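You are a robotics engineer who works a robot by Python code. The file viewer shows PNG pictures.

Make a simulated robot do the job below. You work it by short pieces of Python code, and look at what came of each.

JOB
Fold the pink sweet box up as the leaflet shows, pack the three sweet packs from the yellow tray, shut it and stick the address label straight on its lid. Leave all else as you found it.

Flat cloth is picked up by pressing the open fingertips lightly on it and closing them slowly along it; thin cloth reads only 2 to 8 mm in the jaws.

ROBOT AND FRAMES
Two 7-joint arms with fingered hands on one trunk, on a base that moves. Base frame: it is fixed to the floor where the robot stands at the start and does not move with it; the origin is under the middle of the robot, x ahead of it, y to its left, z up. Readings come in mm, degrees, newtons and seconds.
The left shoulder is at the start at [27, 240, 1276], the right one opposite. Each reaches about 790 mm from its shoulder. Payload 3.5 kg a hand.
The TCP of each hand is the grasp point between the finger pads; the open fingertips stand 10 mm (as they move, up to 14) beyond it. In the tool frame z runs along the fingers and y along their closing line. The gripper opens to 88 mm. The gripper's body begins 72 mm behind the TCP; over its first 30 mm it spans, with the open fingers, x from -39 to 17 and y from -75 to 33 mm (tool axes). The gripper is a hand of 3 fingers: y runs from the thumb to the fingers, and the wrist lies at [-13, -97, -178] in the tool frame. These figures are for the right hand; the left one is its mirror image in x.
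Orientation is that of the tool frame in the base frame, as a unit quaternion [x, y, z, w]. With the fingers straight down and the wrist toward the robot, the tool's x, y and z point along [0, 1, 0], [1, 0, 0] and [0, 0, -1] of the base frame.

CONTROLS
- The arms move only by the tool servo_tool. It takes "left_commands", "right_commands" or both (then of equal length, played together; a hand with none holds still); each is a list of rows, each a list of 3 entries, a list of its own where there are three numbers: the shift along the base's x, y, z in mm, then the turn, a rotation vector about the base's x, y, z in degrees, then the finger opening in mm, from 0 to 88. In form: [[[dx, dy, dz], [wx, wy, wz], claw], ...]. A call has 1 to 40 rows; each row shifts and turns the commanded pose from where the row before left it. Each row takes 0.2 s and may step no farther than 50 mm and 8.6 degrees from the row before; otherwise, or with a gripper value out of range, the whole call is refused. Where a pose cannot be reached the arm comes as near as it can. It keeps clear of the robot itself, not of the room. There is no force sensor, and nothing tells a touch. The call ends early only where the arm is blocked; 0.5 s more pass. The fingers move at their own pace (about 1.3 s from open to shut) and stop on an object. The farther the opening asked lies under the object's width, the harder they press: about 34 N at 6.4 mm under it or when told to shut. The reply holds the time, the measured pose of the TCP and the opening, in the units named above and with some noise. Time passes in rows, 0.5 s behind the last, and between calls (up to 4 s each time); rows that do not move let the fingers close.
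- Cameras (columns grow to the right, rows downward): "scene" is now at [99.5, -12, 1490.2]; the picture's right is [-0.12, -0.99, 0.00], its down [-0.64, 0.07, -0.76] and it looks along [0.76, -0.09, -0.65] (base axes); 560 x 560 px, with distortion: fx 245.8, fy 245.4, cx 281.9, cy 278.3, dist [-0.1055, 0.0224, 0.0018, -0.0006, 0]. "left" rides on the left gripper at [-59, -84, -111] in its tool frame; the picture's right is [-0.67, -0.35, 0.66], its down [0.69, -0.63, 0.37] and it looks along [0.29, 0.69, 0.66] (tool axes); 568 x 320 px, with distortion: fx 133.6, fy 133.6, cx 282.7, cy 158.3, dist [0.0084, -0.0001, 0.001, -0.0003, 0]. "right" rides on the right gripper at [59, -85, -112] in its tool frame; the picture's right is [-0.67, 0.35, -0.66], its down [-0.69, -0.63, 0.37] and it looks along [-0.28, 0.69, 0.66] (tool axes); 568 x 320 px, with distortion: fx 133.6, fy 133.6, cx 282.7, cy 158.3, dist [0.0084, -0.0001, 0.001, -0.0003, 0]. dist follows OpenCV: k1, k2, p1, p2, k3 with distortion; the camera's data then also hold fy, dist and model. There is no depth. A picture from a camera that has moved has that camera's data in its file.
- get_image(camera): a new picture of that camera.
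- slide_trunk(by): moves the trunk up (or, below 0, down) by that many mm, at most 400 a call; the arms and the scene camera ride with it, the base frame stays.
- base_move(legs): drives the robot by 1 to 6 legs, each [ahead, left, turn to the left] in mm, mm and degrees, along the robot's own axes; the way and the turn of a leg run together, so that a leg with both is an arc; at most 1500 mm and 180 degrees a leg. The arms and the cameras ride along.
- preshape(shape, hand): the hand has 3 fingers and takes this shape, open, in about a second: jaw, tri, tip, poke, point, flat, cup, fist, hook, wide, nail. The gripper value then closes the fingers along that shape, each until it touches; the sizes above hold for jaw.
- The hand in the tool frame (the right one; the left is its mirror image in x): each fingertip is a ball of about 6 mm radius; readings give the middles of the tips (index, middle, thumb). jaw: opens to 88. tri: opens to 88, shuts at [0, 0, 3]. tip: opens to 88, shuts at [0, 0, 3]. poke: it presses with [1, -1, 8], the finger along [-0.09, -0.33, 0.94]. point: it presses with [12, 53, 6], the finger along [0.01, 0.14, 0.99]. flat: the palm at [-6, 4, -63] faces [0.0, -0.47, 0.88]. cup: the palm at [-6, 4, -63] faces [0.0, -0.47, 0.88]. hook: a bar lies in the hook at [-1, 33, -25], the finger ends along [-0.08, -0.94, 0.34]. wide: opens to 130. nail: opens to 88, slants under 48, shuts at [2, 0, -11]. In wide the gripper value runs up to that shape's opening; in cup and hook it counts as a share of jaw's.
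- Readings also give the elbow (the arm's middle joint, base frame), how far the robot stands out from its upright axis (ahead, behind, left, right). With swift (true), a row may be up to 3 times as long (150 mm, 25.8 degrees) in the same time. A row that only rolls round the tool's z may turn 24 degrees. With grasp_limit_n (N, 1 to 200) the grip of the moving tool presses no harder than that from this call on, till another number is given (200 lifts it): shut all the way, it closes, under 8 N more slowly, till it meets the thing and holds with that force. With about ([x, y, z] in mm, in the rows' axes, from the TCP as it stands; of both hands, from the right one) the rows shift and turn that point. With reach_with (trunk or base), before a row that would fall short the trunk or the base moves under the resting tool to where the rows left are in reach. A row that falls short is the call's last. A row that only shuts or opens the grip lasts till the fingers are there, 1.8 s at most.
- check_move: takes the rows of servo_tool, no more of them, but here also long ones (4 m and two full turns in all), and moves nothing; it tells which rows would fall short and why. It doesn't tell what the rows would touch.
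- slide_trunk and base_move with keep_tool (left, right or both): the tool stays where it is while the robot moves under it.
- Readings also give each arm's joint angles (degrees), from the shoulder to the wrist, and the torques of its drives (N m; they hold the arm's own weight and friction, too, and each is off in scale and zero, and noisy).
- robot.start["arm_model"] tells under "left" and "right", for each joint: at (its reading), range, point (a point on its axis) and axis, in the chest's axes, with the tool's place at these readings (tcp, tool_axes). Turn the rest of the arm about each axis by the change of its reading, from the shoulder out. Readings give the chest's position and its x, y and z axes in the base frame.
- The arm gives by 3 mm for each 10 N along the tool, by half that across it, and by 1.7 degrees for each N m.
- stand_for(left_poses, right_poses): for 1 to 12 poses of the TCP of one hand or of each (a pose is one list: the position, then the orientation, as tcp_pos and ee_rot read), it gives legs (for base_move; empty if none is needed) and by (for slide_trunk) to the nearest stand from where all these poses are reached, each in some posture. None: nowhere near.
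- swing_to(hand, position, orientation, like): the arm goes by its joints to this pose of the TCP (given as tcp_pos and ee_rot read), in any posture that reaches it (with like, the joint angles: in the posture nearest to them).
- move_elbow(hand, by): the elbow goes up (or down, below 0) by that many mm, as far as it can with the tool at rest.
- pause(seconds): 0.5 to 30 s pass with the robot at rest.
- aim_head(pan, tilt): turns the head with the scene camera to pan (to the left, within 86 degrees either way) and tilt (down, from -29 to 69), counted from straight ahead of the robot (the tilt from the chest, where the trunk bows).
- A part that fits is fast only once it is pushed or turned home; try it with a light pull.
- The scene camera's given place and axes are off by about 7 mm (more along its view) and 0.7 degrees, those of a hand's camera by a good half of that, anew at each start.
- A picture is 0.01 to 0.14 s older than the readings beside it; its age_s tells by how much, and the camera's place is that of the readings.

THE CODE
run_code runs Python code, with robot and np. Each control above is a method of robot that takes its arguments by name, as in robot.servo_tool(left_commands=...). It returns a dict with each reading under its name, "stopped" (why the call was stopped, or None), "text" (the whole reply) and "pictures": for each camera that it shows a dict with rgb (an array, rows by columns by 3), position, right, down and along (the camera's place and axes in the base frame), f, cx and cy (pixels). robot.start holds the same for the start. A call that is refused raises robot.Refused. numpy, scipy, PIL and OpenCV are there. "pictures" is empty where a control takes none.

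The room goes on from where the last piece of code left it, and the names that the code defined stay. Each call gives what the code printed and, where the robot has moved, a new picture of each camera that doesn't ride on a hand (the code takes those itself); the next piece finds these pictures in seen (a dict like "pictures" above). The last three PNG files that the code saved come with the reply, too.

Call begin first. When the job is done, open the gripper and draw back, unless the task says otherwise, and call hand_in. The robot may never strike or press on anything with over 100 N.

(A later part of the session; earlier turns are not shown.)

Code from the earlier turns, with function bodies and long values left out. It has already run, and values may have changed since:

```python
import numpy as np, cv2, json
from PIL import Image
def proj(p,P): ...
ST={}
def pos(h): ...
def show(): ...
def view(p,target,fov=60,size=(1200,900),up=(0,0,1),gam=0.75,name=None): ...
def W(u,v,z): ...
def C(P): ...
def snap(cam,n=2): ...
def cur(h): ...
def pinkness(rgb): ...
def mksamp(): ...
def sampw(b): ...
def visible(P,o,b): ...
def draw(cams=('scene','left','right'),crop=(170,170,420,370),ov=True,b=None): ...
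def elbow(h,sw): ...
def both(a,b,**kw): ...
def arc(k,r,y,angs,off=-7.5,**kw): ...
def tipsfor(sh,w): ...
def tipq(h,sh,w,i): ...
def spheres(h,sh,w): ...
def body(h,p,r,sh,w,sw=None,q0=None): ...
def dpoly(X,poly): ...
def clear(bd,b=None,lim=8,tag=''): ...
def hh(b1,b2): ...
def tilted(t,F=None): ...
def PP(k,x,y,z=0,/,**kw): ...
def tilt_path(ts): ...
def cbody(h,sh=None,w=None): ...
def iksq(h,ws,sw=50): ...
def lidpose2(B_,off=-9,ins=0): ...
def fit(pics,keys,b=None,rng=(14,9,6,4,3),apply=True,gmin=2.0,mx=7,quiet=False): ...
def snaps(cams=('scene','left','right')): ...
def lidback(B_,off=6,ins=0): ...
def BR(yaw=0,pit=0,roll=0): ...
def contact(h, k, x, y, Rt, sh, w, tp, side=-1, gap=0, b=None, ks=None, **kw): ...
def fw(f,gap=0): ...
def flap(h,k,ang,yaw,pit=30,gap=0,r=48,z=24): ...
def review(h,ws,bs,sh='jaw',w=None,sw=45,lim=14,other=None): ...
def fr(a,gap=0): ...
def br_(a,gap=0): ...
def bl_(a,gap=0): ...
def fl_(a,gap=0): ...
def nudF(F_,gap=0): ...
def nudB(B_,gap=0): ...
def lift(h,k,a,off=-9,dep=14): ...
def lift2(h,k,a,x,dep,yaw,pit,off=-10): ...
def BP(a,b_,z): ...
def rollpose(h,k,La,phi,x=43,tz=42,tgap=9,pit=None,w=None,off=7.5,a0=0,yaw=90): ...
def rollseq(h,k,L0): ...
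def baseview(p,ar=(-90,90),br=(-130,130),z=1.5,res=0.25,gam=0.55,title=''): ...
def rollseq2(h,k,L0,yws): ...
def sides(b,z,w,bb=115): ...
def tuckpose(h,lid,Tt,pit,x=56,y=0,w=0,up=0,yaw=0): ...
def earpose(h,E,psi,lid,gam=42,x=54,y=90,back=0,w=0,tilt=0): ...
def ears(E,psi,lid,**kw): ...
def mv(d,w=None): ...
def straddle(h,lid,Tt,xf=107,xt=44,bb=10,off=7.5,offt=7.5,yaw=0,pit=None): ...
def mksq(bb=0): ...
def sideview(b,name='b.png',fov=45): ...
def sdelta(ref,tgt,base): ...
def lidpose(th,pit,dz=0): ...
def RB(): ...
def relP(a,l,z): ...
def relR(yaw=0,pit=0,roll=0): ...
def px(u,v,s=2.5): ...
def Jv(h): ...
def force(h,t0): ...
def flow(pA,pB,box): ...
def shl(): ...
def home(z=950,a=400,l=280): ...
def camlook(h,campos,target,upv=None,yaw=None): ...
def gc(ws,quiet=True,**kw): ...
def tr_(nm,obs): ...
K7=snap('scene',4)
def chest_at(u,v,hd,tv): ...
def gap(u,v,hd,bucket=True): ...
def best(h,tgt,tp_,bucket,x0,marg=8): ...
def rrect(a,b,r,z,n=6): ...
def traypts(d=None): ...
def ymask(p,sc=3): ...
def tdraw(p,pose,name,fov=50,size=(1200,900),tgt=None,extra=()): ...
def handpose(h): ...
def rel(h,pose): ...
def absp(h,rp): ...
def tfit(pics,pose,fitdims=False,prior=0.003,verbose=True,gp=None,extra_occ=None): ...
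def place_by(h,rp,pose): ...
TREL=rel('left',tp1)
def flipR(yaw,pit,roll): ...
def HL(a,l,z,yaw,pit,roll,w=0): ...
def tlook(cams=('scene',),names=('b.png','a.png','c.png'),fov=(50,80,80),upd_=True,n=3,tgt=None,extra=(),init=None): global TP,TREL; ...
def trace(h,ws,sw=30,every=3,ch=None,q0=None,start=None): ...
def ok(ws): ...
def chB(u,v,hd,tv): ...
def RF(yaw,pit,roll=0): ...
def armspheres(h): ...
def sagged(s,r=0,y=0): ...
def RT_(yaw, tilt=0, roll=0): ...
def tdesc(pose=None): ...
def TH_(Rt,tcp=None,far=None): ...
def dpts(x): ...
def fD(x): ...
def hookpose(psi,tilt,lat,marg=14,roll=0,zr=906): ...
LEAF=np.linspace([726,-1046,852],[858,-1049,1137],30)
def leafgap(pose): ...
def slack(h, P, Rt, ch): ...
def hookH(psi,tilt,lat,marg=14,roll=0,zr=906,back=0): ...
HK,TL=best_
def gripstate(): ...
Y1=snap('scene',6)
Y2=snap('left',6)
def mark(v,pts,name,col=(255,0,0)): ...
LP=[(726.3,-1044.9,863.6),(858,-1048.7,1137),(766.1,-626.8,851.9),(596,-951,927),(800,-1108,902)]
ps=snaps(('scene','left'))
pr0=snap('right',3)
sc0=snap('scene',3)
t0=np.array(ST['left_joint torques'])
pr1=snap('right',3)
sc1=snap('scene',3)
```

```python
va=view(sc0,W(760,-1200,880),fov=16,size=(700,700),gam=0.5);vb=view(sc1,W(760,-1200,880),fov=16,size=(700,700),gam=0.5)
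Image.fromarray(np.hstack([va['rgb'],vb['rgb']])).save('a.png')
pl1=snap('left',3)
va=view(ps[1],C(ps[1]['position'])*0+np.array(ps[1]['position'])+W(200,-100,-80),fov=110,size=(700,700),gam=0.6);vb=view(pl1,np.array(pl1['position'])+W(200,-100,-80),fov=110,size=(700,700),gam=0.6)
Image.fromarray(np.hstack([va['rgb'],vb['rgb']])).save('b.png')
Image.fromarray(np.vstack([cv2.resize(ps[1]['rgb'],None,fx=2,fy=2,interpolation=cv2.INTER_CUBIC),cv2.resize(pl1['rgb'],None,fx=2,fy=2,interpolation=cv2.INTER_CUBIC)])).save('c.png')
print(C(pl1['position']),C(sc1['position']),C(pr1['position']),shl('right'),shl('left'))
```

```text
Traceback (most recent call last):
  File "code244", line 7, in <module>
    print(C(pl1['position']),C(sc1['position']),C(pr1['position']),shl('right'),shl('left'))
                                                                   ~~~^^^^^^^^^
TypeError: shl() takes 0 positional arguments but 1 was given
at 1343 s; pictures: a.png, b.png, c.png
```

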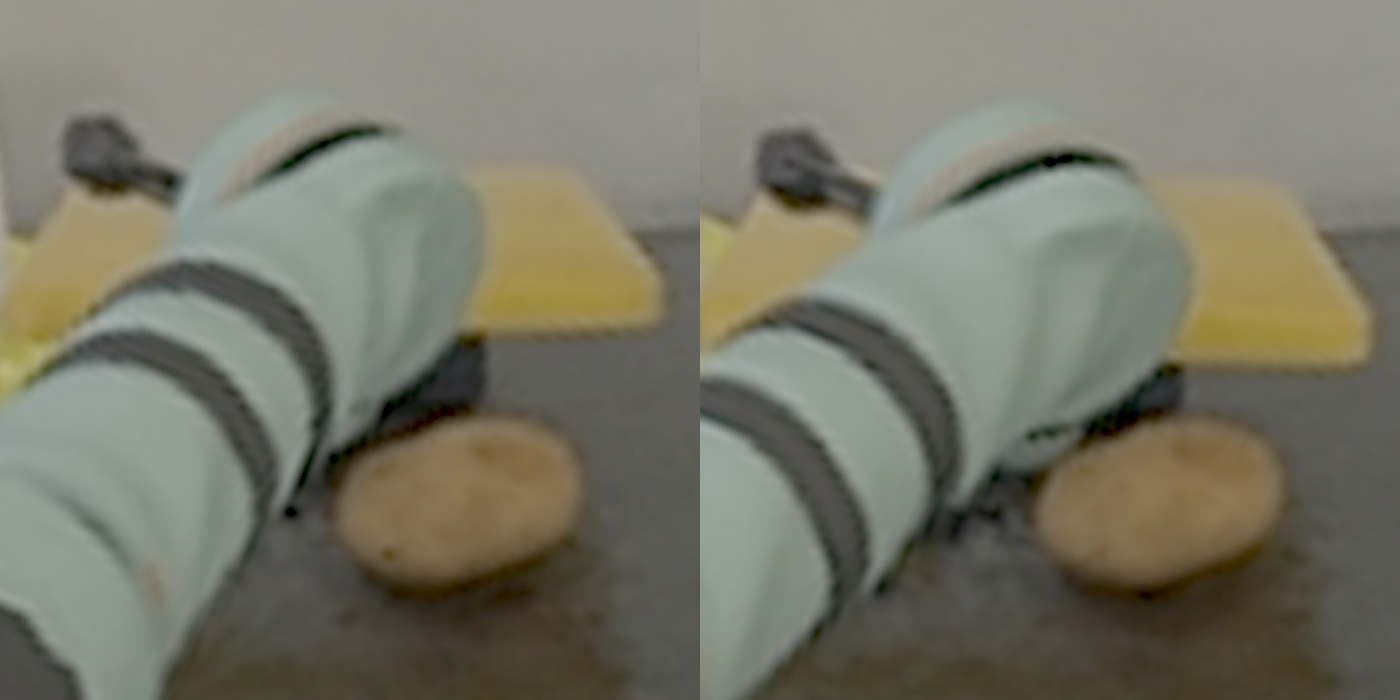

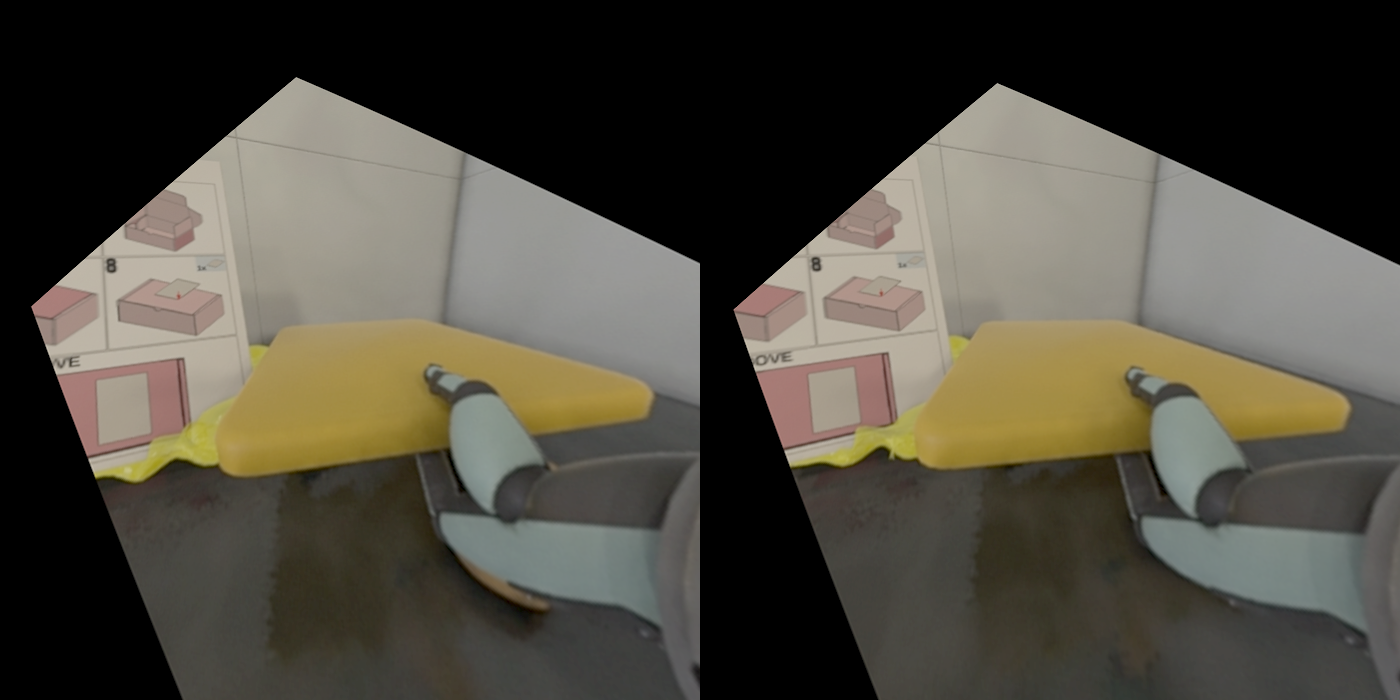

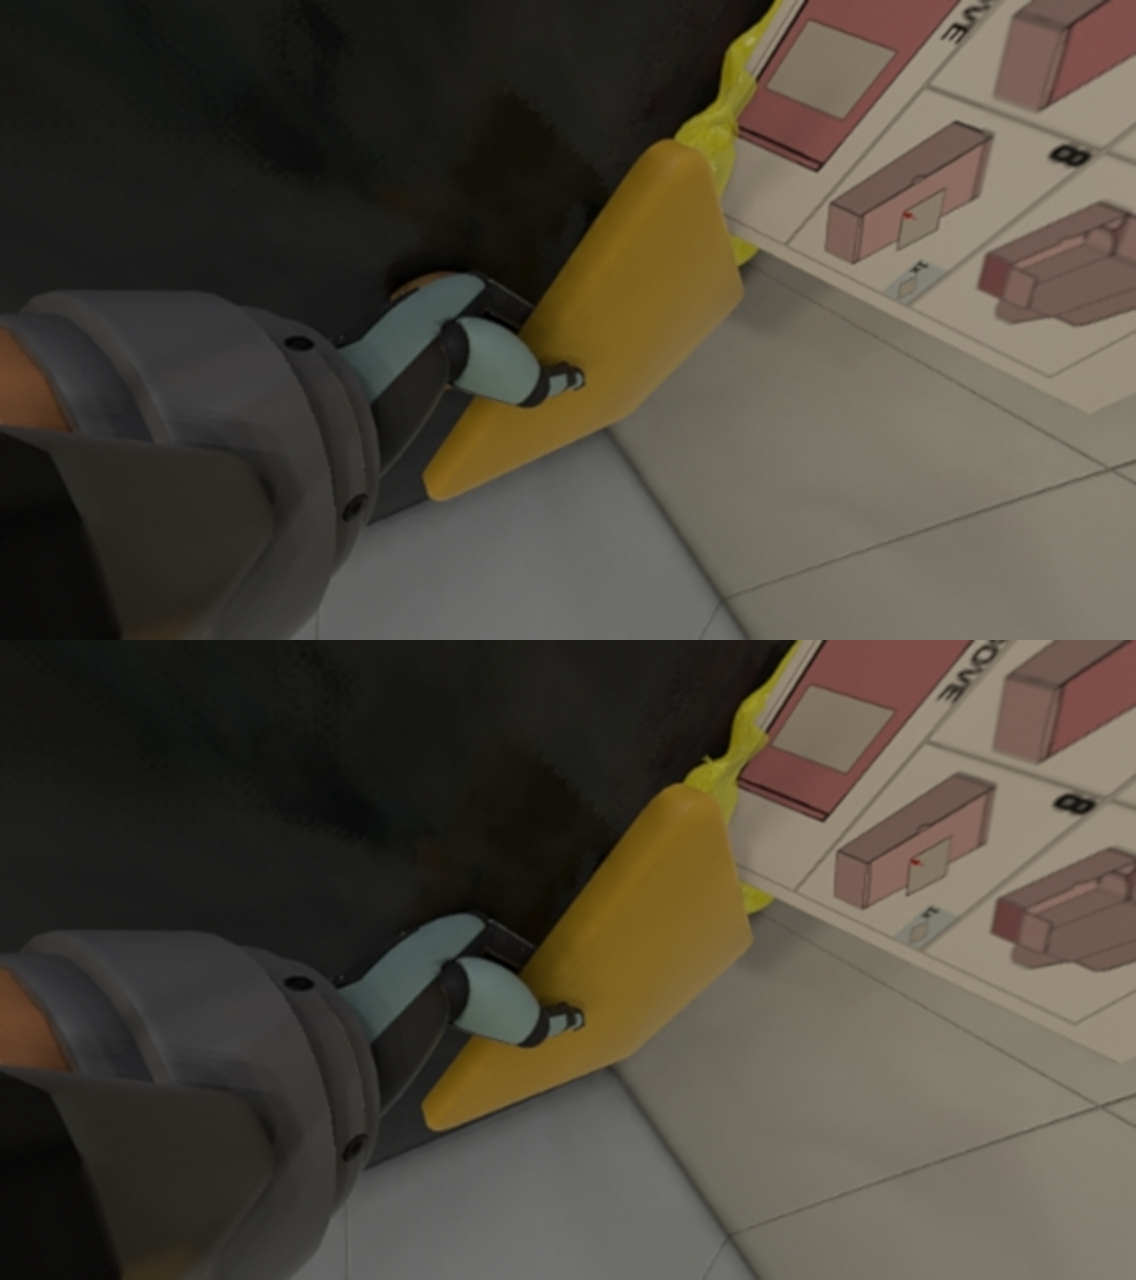

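```python
def traymask(p):
    hsv=cv2.cvtColor(p['rgb'],cv2.COLOR_RGB2HSV).astype(int)
    return (hsv[...,0]>=18)&(hsv[...,0]<=25)&(hsv[...,1]>150)&(hsv[...,2]>70)
def tm(p):
    m=traymask(p).astype(np.uint8);n,l,s,c=cv2.connectedComponentsWithStats(m);k=1+np.argmax(s[1:,4]);return c[k].round(2),s[k]
print(tm(ps[1]),tm(pl1))
for b in (29,32,35):
    gc(hookH(tilt=TL,zr=901,back=b,**HK),verbose=False)
    e=C(pos('left'))-cur('left')
    f=force('left',t0)
    p_=snap('left',1)
    print(b,'err',e.round(1),'F',f.round(1),'w',ST['left_width'],'q4',ST['left_joint angles'][3],tm(p_))
    if np.linalg.norm(e[:2])>6: break
sc2=snap('scene',3);pl2=snap('left',3)
va=view(sc0,W(760,-1200,880),fov=16,size=(700,700),gam=0.5);vb=view(sc2,W(760,-1200,880),fov=16,size=(700,700),gam=0.5)
Image.fromarray(np.hstack([va['rgb'],vb['rgb']])).save('a.png')
Image.fromarray(np.vstack([cv2.resize(pl1['rgb'],None,fx=2,fy=2,interpolation=cv2.INTER_CUBIC),cv2.resize(pl2['rgb'],None,fx=2,fy=2,interpolation=cv2.INTER_CUBIC)])).save('c.png')
print(C(ST['left_elbow']))
```

```text
(array([303.3, 155.7]), array([  212,    69,   157,   180, 10091], dtype=int32)) (array([306.9, 155.2]), array([  211,    71,   163,   173, 10071], dtype=int32))
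29 err [ 2.5 -1.1 -0.3] F [-6.5  9.4  3.9] w 0.1 q4 46.0 (array([306.8, 155.4]), array([ 211,   72,  163,  171, 9946], dtype=int32))
32 err [ 2.4 -0.7 -0.7] F [-4.8  8.8  4.6] w 0.1 q4 47.8 (array([306.6, 155.9]), array([ 210,   72,  163,  172, 9949], dtype=int32))
35 err [ 2.7 -1.2 -2.4] F [-6.9 10.6  4.3] w 0.1 q4 49.1 (array([306.6, 155.9]), array([ 210,   72,  164,  171, 9948], dtype=int32))
[ 232.2 -860.5  949.9]
at 1346 s; pictures: scene, a.png, c.png
```

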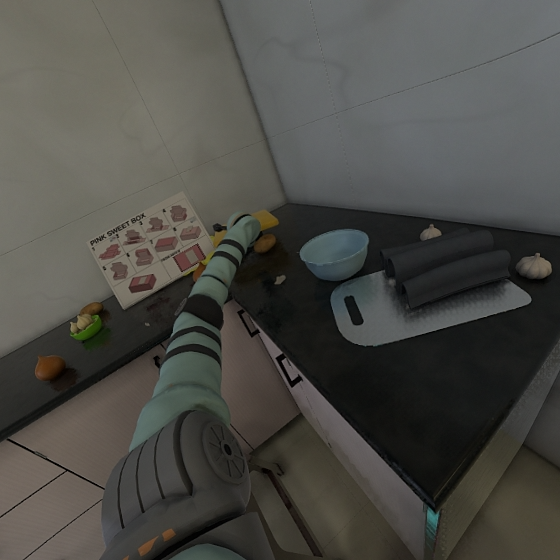

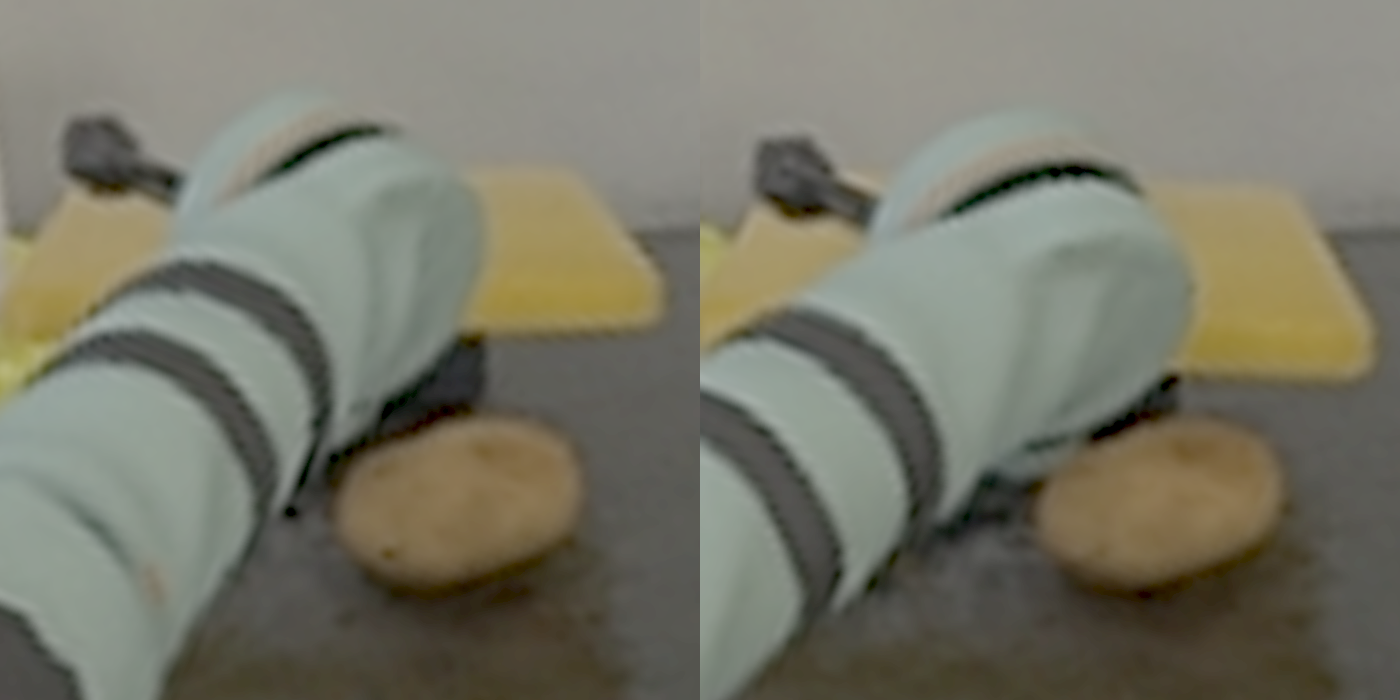

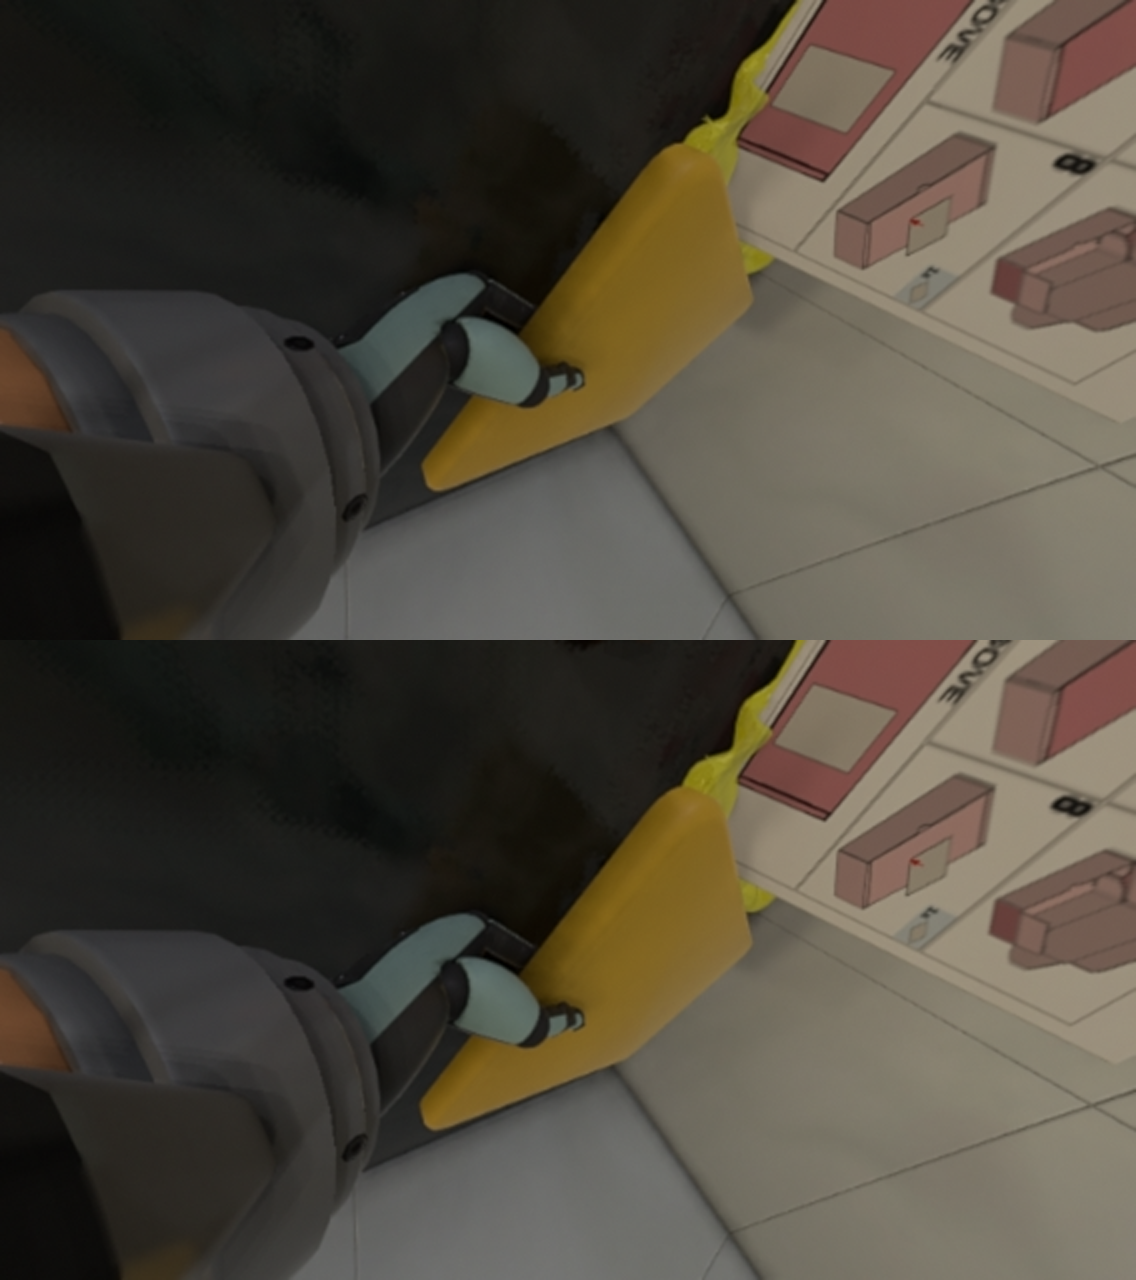

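```python
shl()
P,rad,nm=cbody('left',w=0)
def dell(P,rad,c,r):
    d=(P-c);k=np.linalg.norm(d/r,axis=1);return (np.linalg.norm(d,axis=1)*(1-1/k)-rad)
POT=(np.array([585,-1186,877.]),np.array([35,46,28.]));ONI=(np.array([591,-938,885.]),np.array([42,42,40.]))
print('pot',dell(P,rad,*POT).min(),'onion',dell(P,rad,*ONI).min(),'lowest',(P[:,2]-rad).min())
tdesc(absp('left',TREL))
```

```text
travel [-78.0, 376.0] chest [ 82.   5. 982.] shoulders [[118.0, 244.0, 968.0], [118.0, -234.0, 970.0]] bow 21.5 out [507.0, 265.0, 911.0, 576.0]
pot 14.93542500448326 onion 124.7741444409613 lowest 899.9539450244685
yaw,tilt,roll [-16.3   7.2   1.1] far rim mid [865.0, -1218.0, 897.0] farL [893.0, -1103.0, 900.0] farR [826.0, -1329.0, 896.0] nearL [594.0, -1016.0, 940.0] nearR [527.0, -1242.0, 935.0]
at 1346 s; pictures: none, as the robot has not moved
```

```python
for b in (42,50,58,66,74,82):
    gc(hookH(tilt=TL,zr=902,back=b,**HK),verbose=False,step=3)
    e=C(pos('left'))-cur('left')
    f=force('left',t0)
    p_=snap('left',1)
    c_,s_=tm(p_)
    print(b,'err',e.round(1),'F',f.round(1),'w',ST['left_width'],'q4',ST['left_joint angles'][3],c_,s_,'elb',C(ST['left_elbow']))
    if np.linalg.norm(e[:2])>6 or abs(c_[0]-306.6)>3: break
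sc3=snap('scene',3);pl3=snap('left',3)
va=view(sc0,W(740,-1150,880),fov=24,size=(700,700),gam=0.5);vb=view(sc3,W(740,-1150,880),fov=24,size=(700,700),gam=0.5)
Image.fromarray(np.hstack([va['rgb'],vb['rgb']])).save('a.png')
view(pl3,W(720,-1130,890),fov=110,size=(1200,900),name='b.png',gam=0.55)
```

```text
42 err [ 2.5 -0.7  0.2] F [-4.5  9.4  5.1] w 0.1 q4 52.5 [303.8 157.7] [ 210   72  160  175 9922] elb [ 235.  -855.2  945.7]
50 err [ 1.8 -1.2 -1.3] F [-3.8  9.5  4.6] w 0.1 q4 56.4 [303.5 158.2] [ 210   73  160  174 9963] elb [ 234.8 -846.3  943.2]
at 1348 s; pictures: scene, a.png, b.png
```

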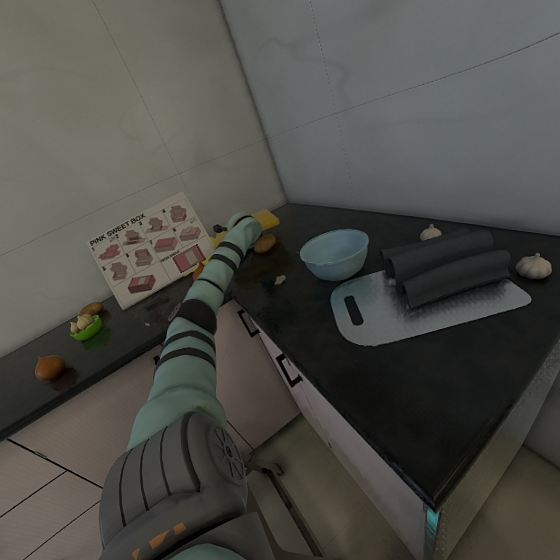

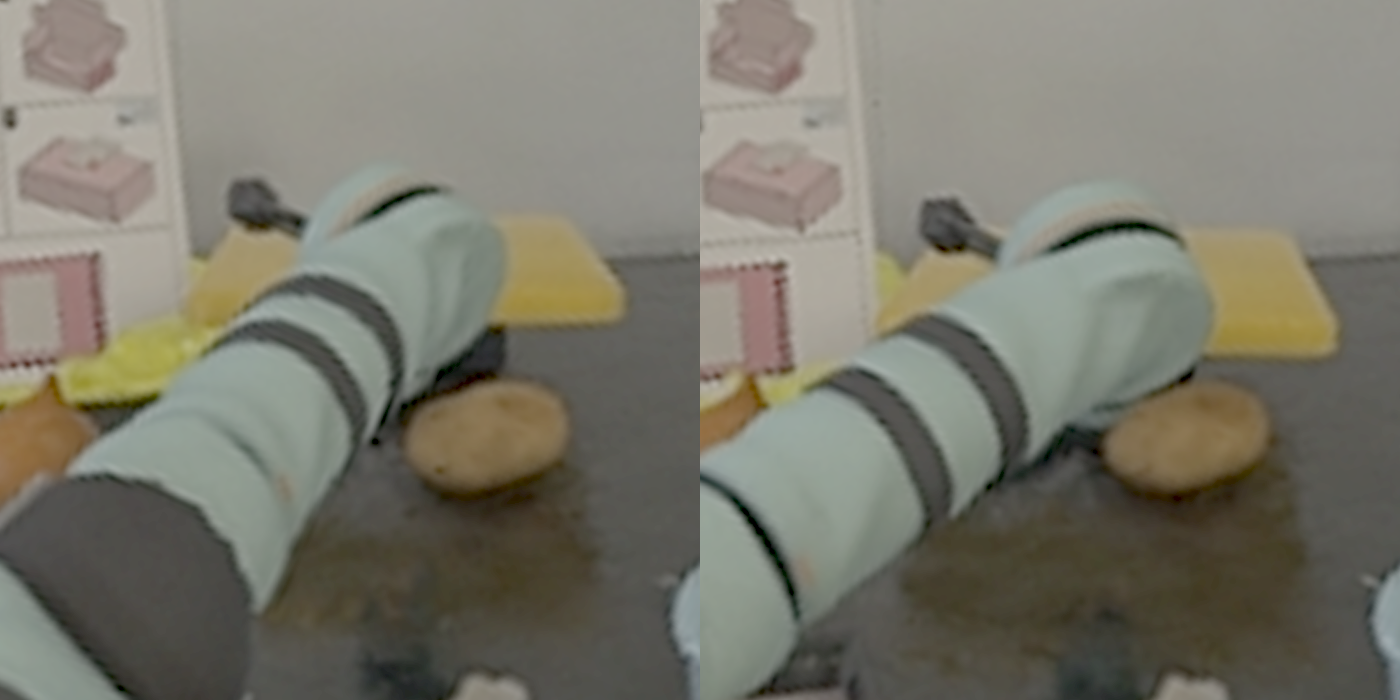

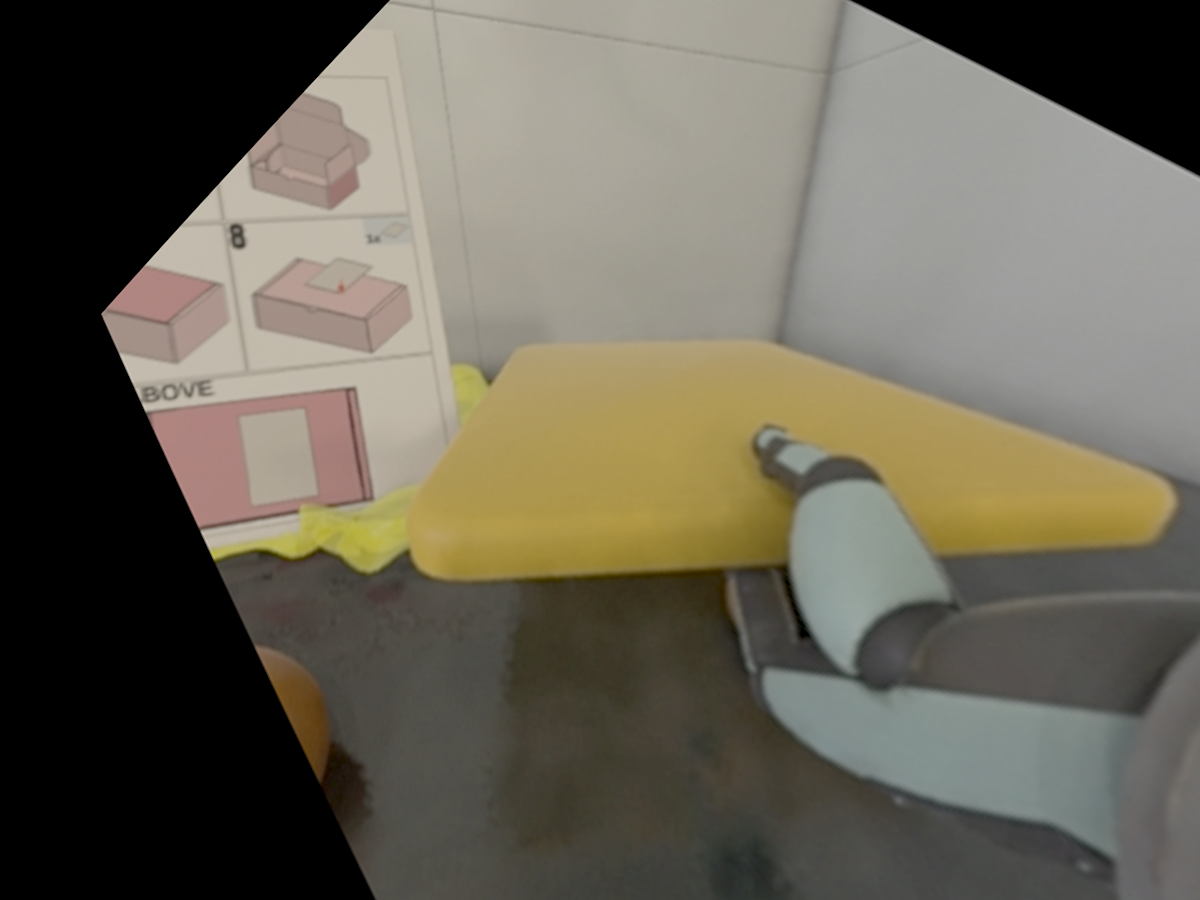

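```python
va=view(sc0,W(780,-860,980),fov=40,size=(700,700),gam=0.6);vb=view(sc3,W(780,-860,980),fov=40,size=(700,700),gam=0.6)
Image.fromarray(np.hstack([va['rgb'],vb['rgb']])).save('a.png')
g=lambda v:cv2.cvtColor(v['rgb'],cv2.COLOR_RGB2GRAY)
va=view(sc0,W(780,-860,980),fov=40,size=(1100,1000),gam=0.6);vb=view(sc3,W(780,-860,980),fov=40,size=(1100,1000),gam=0.6)
Image.fromarray(np.dstack([g(va),g(vb),g(vb)])).save('b.png')
ps_,r_=gripstate();print(r_);tdesc(ps_);print('leafgap',leafgap(ps_),LEAF[[0,-1]])
for n in ['K7','K3','LAB1','ST2','Y1','Y2']:
    x=globals().get(n); 
    x=x if isinstance(x,dict) else x[0]
    print(n,x.get('cam'),C(x['position']))
```

```text
[ 2.   1.9 -1.6]
yaw,tilt,roll [-18.6   5.4  -0.3] far rim mid [852.0, -1227.0, 907.0] farL [885.0, -1114.0, 907.0] farR [809.0, -1338.0, 908.0] nearL [588.0, -1014.0, 937.0] nearR [513.0, -1238.0, 938.0]
leafgap 19.133301657948994 [[  726. -1046.   852.]
 [  858. -1049.  1137.]]
K7 scene [-255.5 -715.7 1365.1]
K3 left [  357.9 -1020.8  1049.9]
LAB1 scene [ 176.8  -61.3 1523.2]
ST2 scene [-520.8 -512.7 1481.2]
Y1 scene [-218.8 -886.3 1192.8]
Y2 left [  528.6 -1042.6  1021.9]
at 1348 s; pictures: a.png, b.png
```

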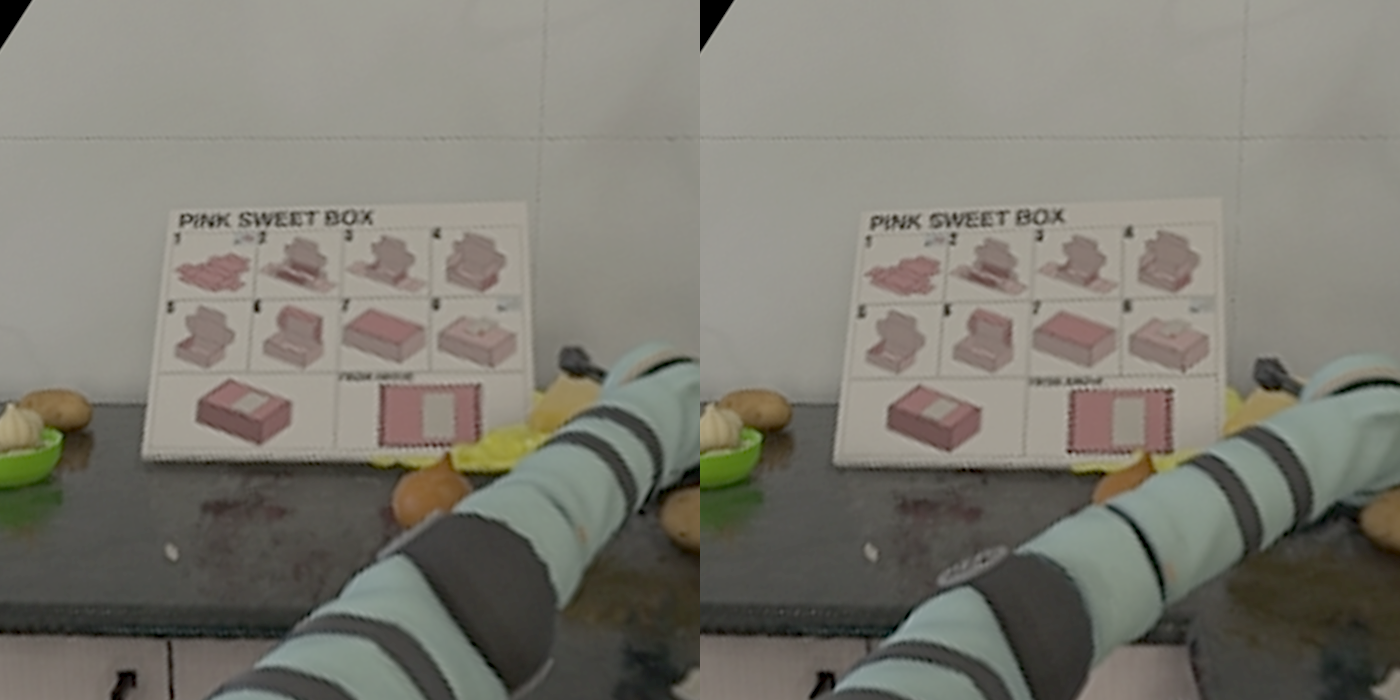

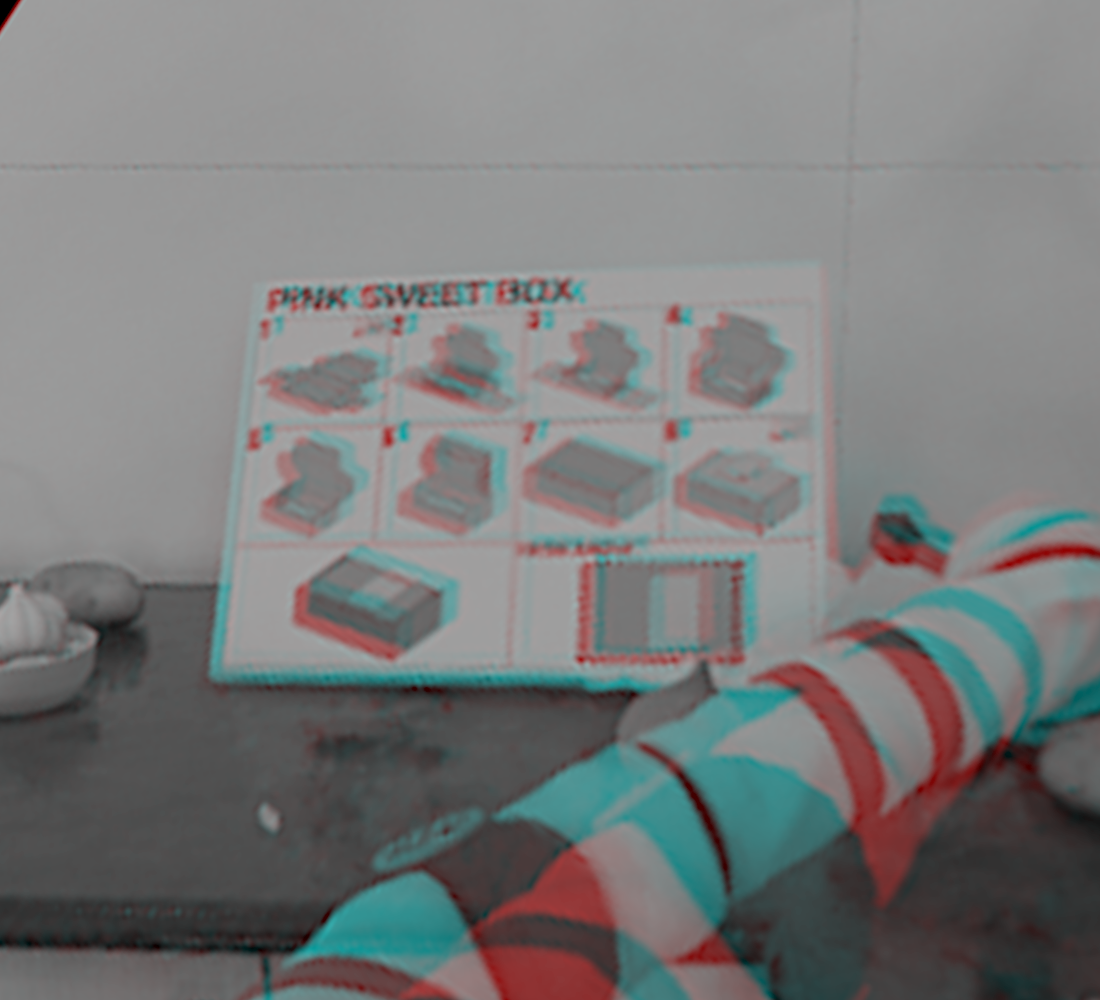

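```python
gc([hookH(tilt=TL,zr=902,back=45,**HK)],verbose=False,step=3)
gc([hookH(tilt=4,zr=925,back=45,**HK),hookH(tilt=1,zr=955,back=45,**HK)],step=6,ang=1)
sc4=snap('scene',3);pl4=snap('left',3)
view(sc4,W(780,-1000,930),fov=40,size=(1200,900),name='a.png',gam=0.6)
view(pl4,W(720,-1130,890),fov=110,size=(1200,900),name='b.png',gam=0.55)
ps_,r_=gripstate();print(r_);tdesc(ps_)
```

```text
left at [  581.9 -1136.6   974.7] err [ 0.6 -0.5 -0.2] rot err 0.3 w 0.1 sw 66 q [25, 85, 21, 59, 40, -65, -116]
[ 0.4  1.6 -1.8]
yaw,tilt,roll [-18.4   0.9  -0.2] far rim mid [854.0, -1226.0, 955.0] farL [886.0, -1112.0, 954.0] farR [812.0, -1336.0, 955.0] nearL [588.0, -1013.0, 959.0] nearR [514.0, -1237.0, 960.0]
at 1351 s; pictures: scene, a.png, b.png
```

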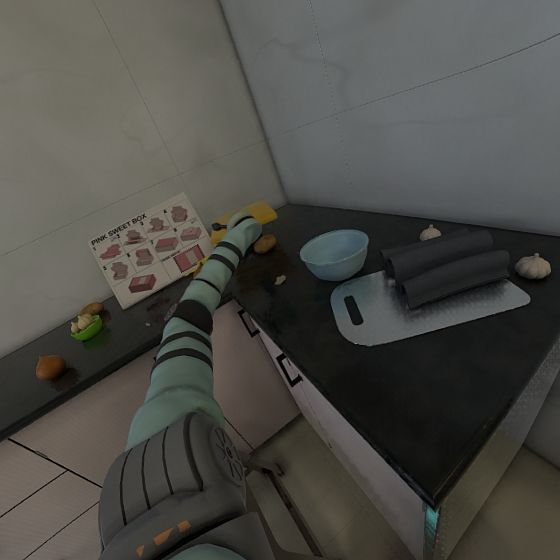

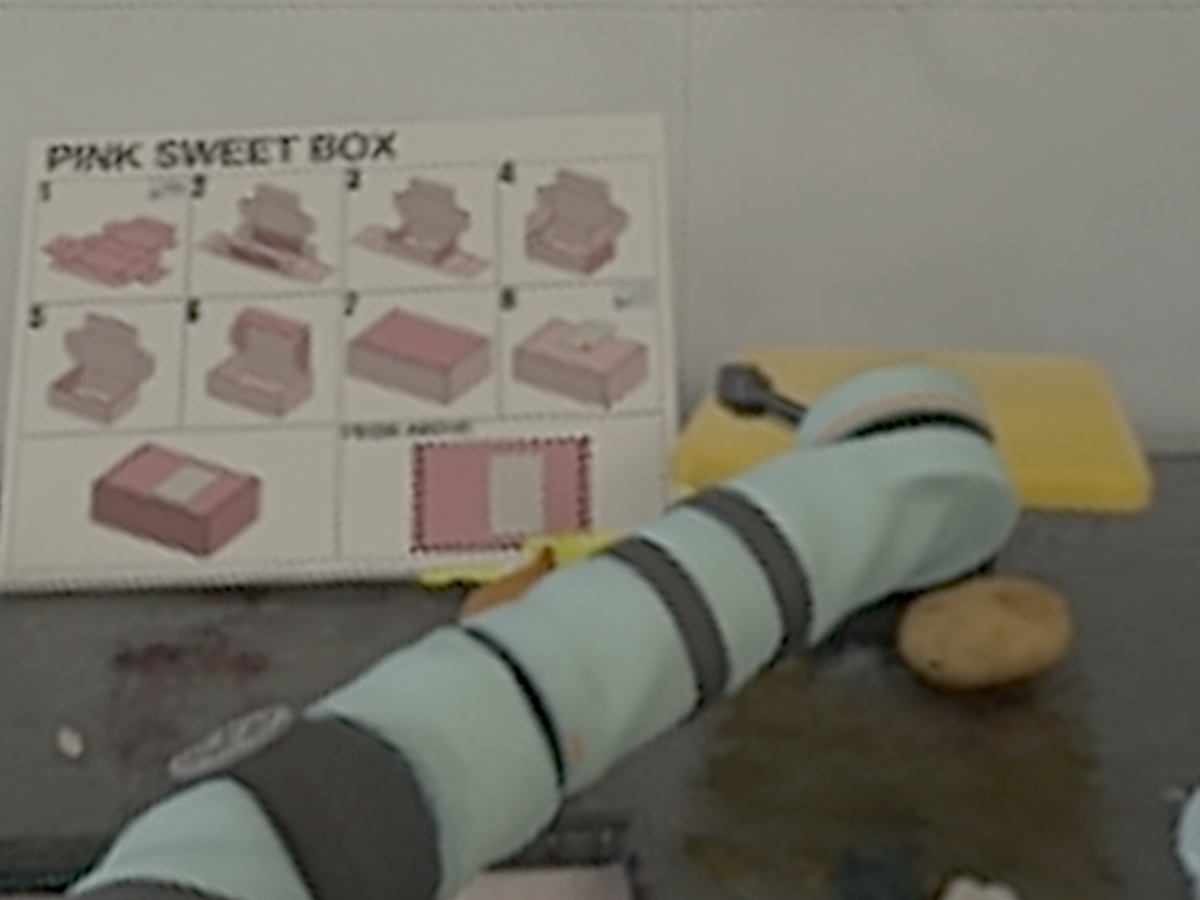

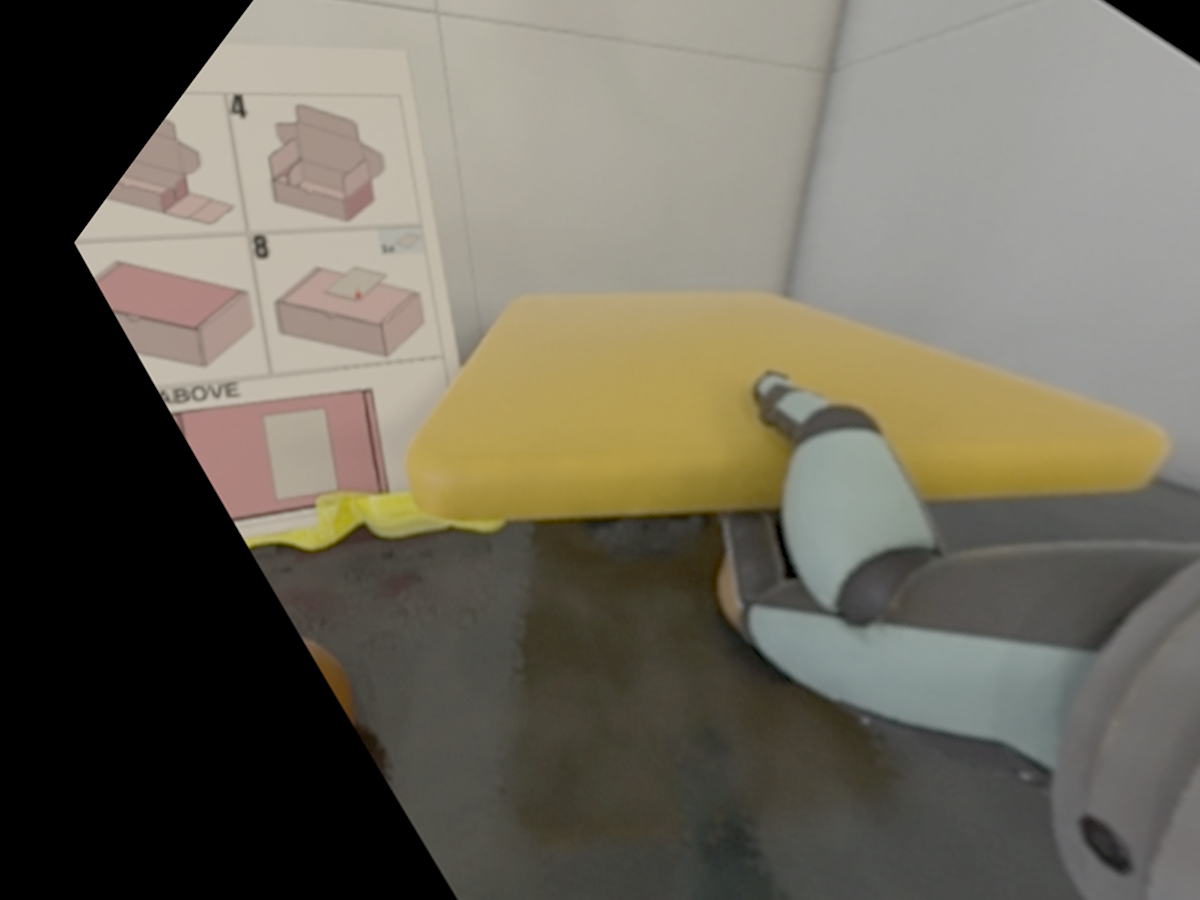

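```python
TREL=rel('left',ps_)
gc([TH_(RT_(-20,0,1),tcp=(540,-1130,1040)),TH_(RT_(-35,-2,1),tcp=(450,-1190,1090)),TH_(RT_(-55,-3,1),tcp=(400,-1230,1110))],step=15,ang=3)
sc5=snap('scene',4);pl5=snap('left',4)
view(sc5,W(780,-1000,930),fov=40,size=(1200,900),name='a.png',gam=0.6)
view(pl5,W(760,-1130,890),fov=70,size=(1200,900),name='b.png',gam=0.55)
print(C(pl5['position']),C(ST['left_elbow']))
```

```text
left at [  399.8 -1229.7  1110.6] err [-0.2  0.3  0.6] rot err 0.2 w 0.1 sw 59 q [23, 89, 35, 83, 68, -71, -139]
[  377.8 -1076.4  1163.2] [ 238.6 -831.5  979.9]
at 1356 s; pictures: scene, a.png, b.png
```

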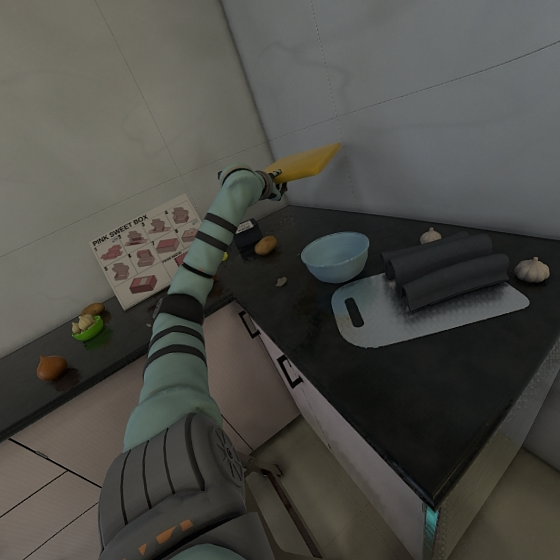

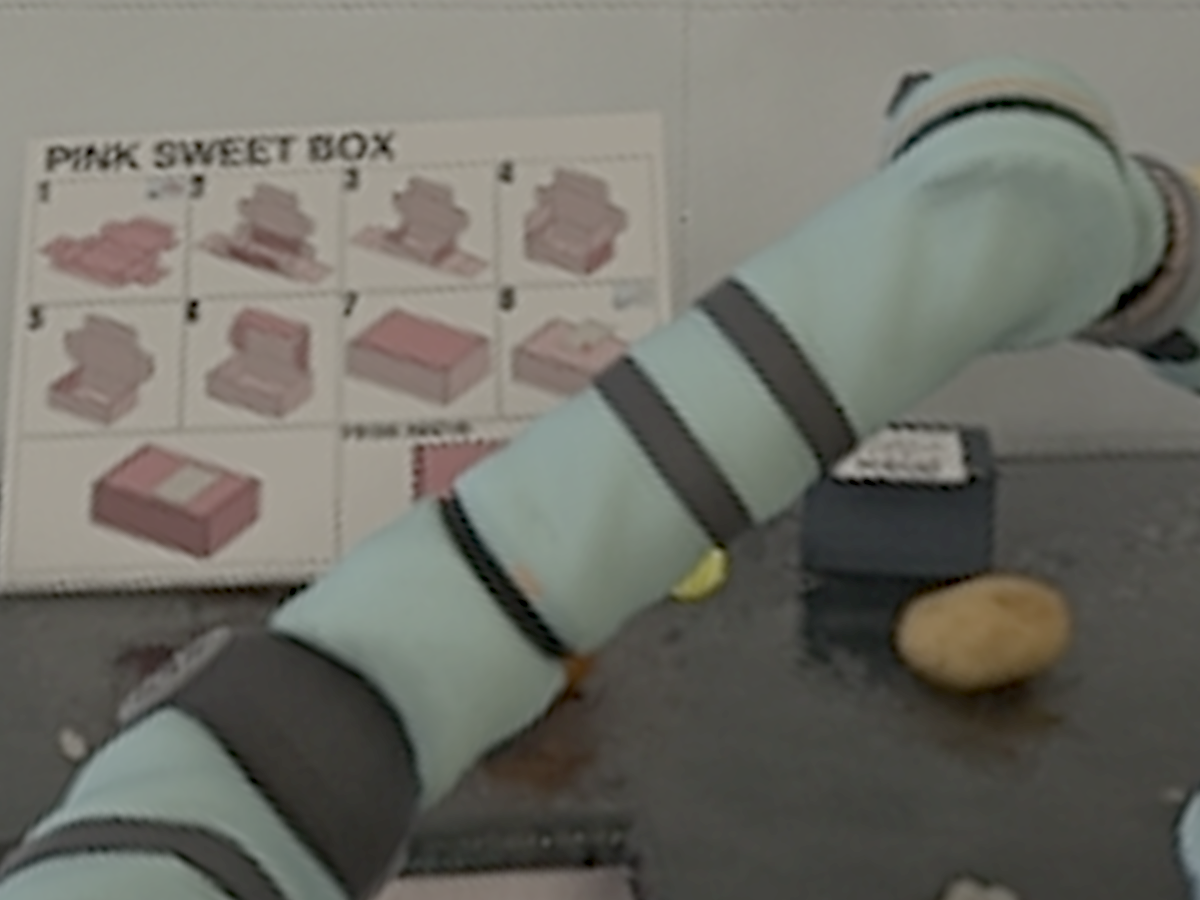

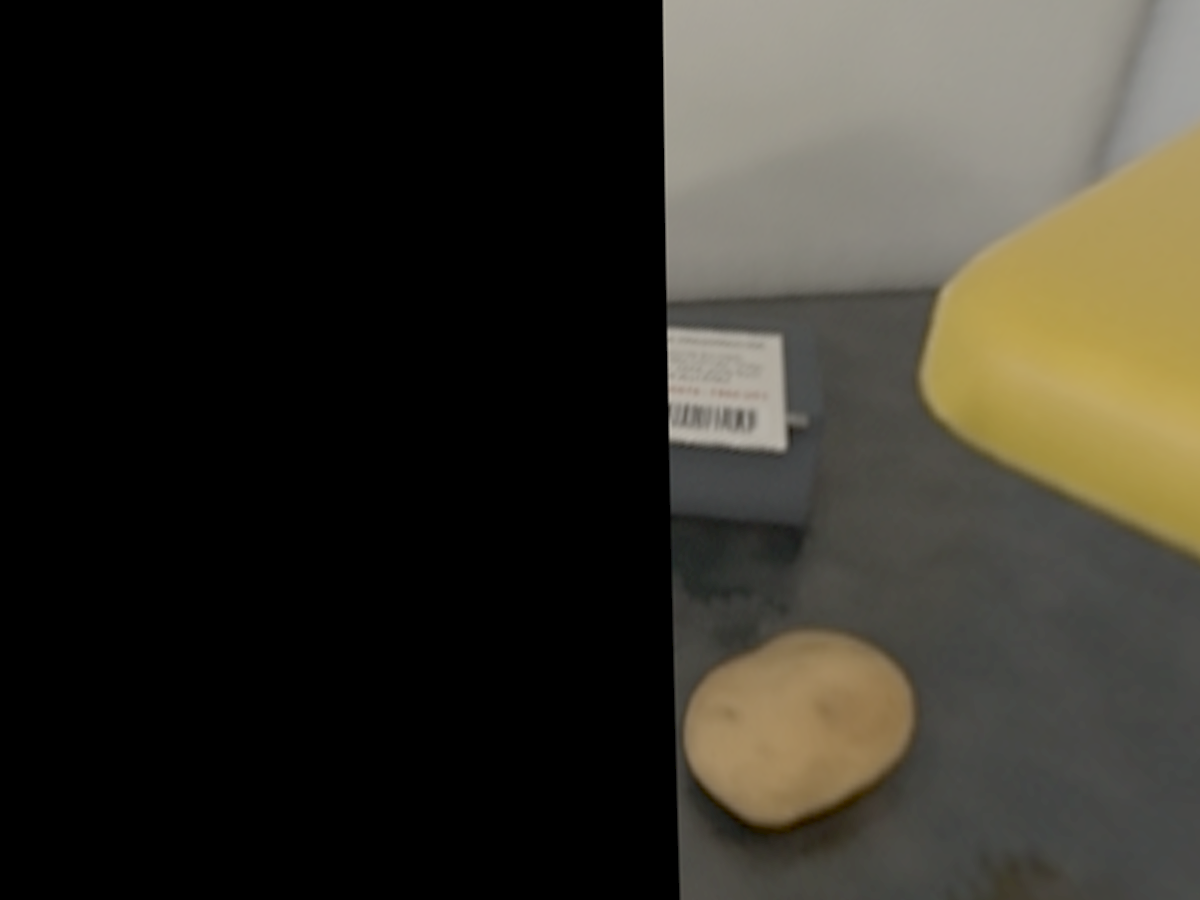

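```python
gc([TH_(RT_(-40,-3,1),tcp=(400,-1100,1170)),TH_(RT_(-22,-3,1),tcp=(420,-1020,1210))],step=15,ang=3)
sc6=snap('scene',4);pl6=snap('left',4)
view(sc6,W(780,-1000,930),fov=36,size=(1200,900),name='a.png',gam=0.6)
view(pl6,W(760,-1060,890),fov=70,size=(1200,900),name='b.png',gam=0.55)
view(K7,W(780,-1000,930),fov=36,size=(1200,900),name='c.png',gam=0.6)
print(C(pl6['position']),C(ST['left_elbow']))
```

```text
left at [  419.7 -1020.3  1210.2] err [-0.3 -0.3  0.2] rot err 0.4 w 0.1 sw 38 q [16, 89, 67, 98, 69, -127, -112]
[ 317.4 -903.6 1262.5] [ 242.9 -809.2  989.3]
at 1360 s; pictures: scene, a.png, b.png, c.png
```

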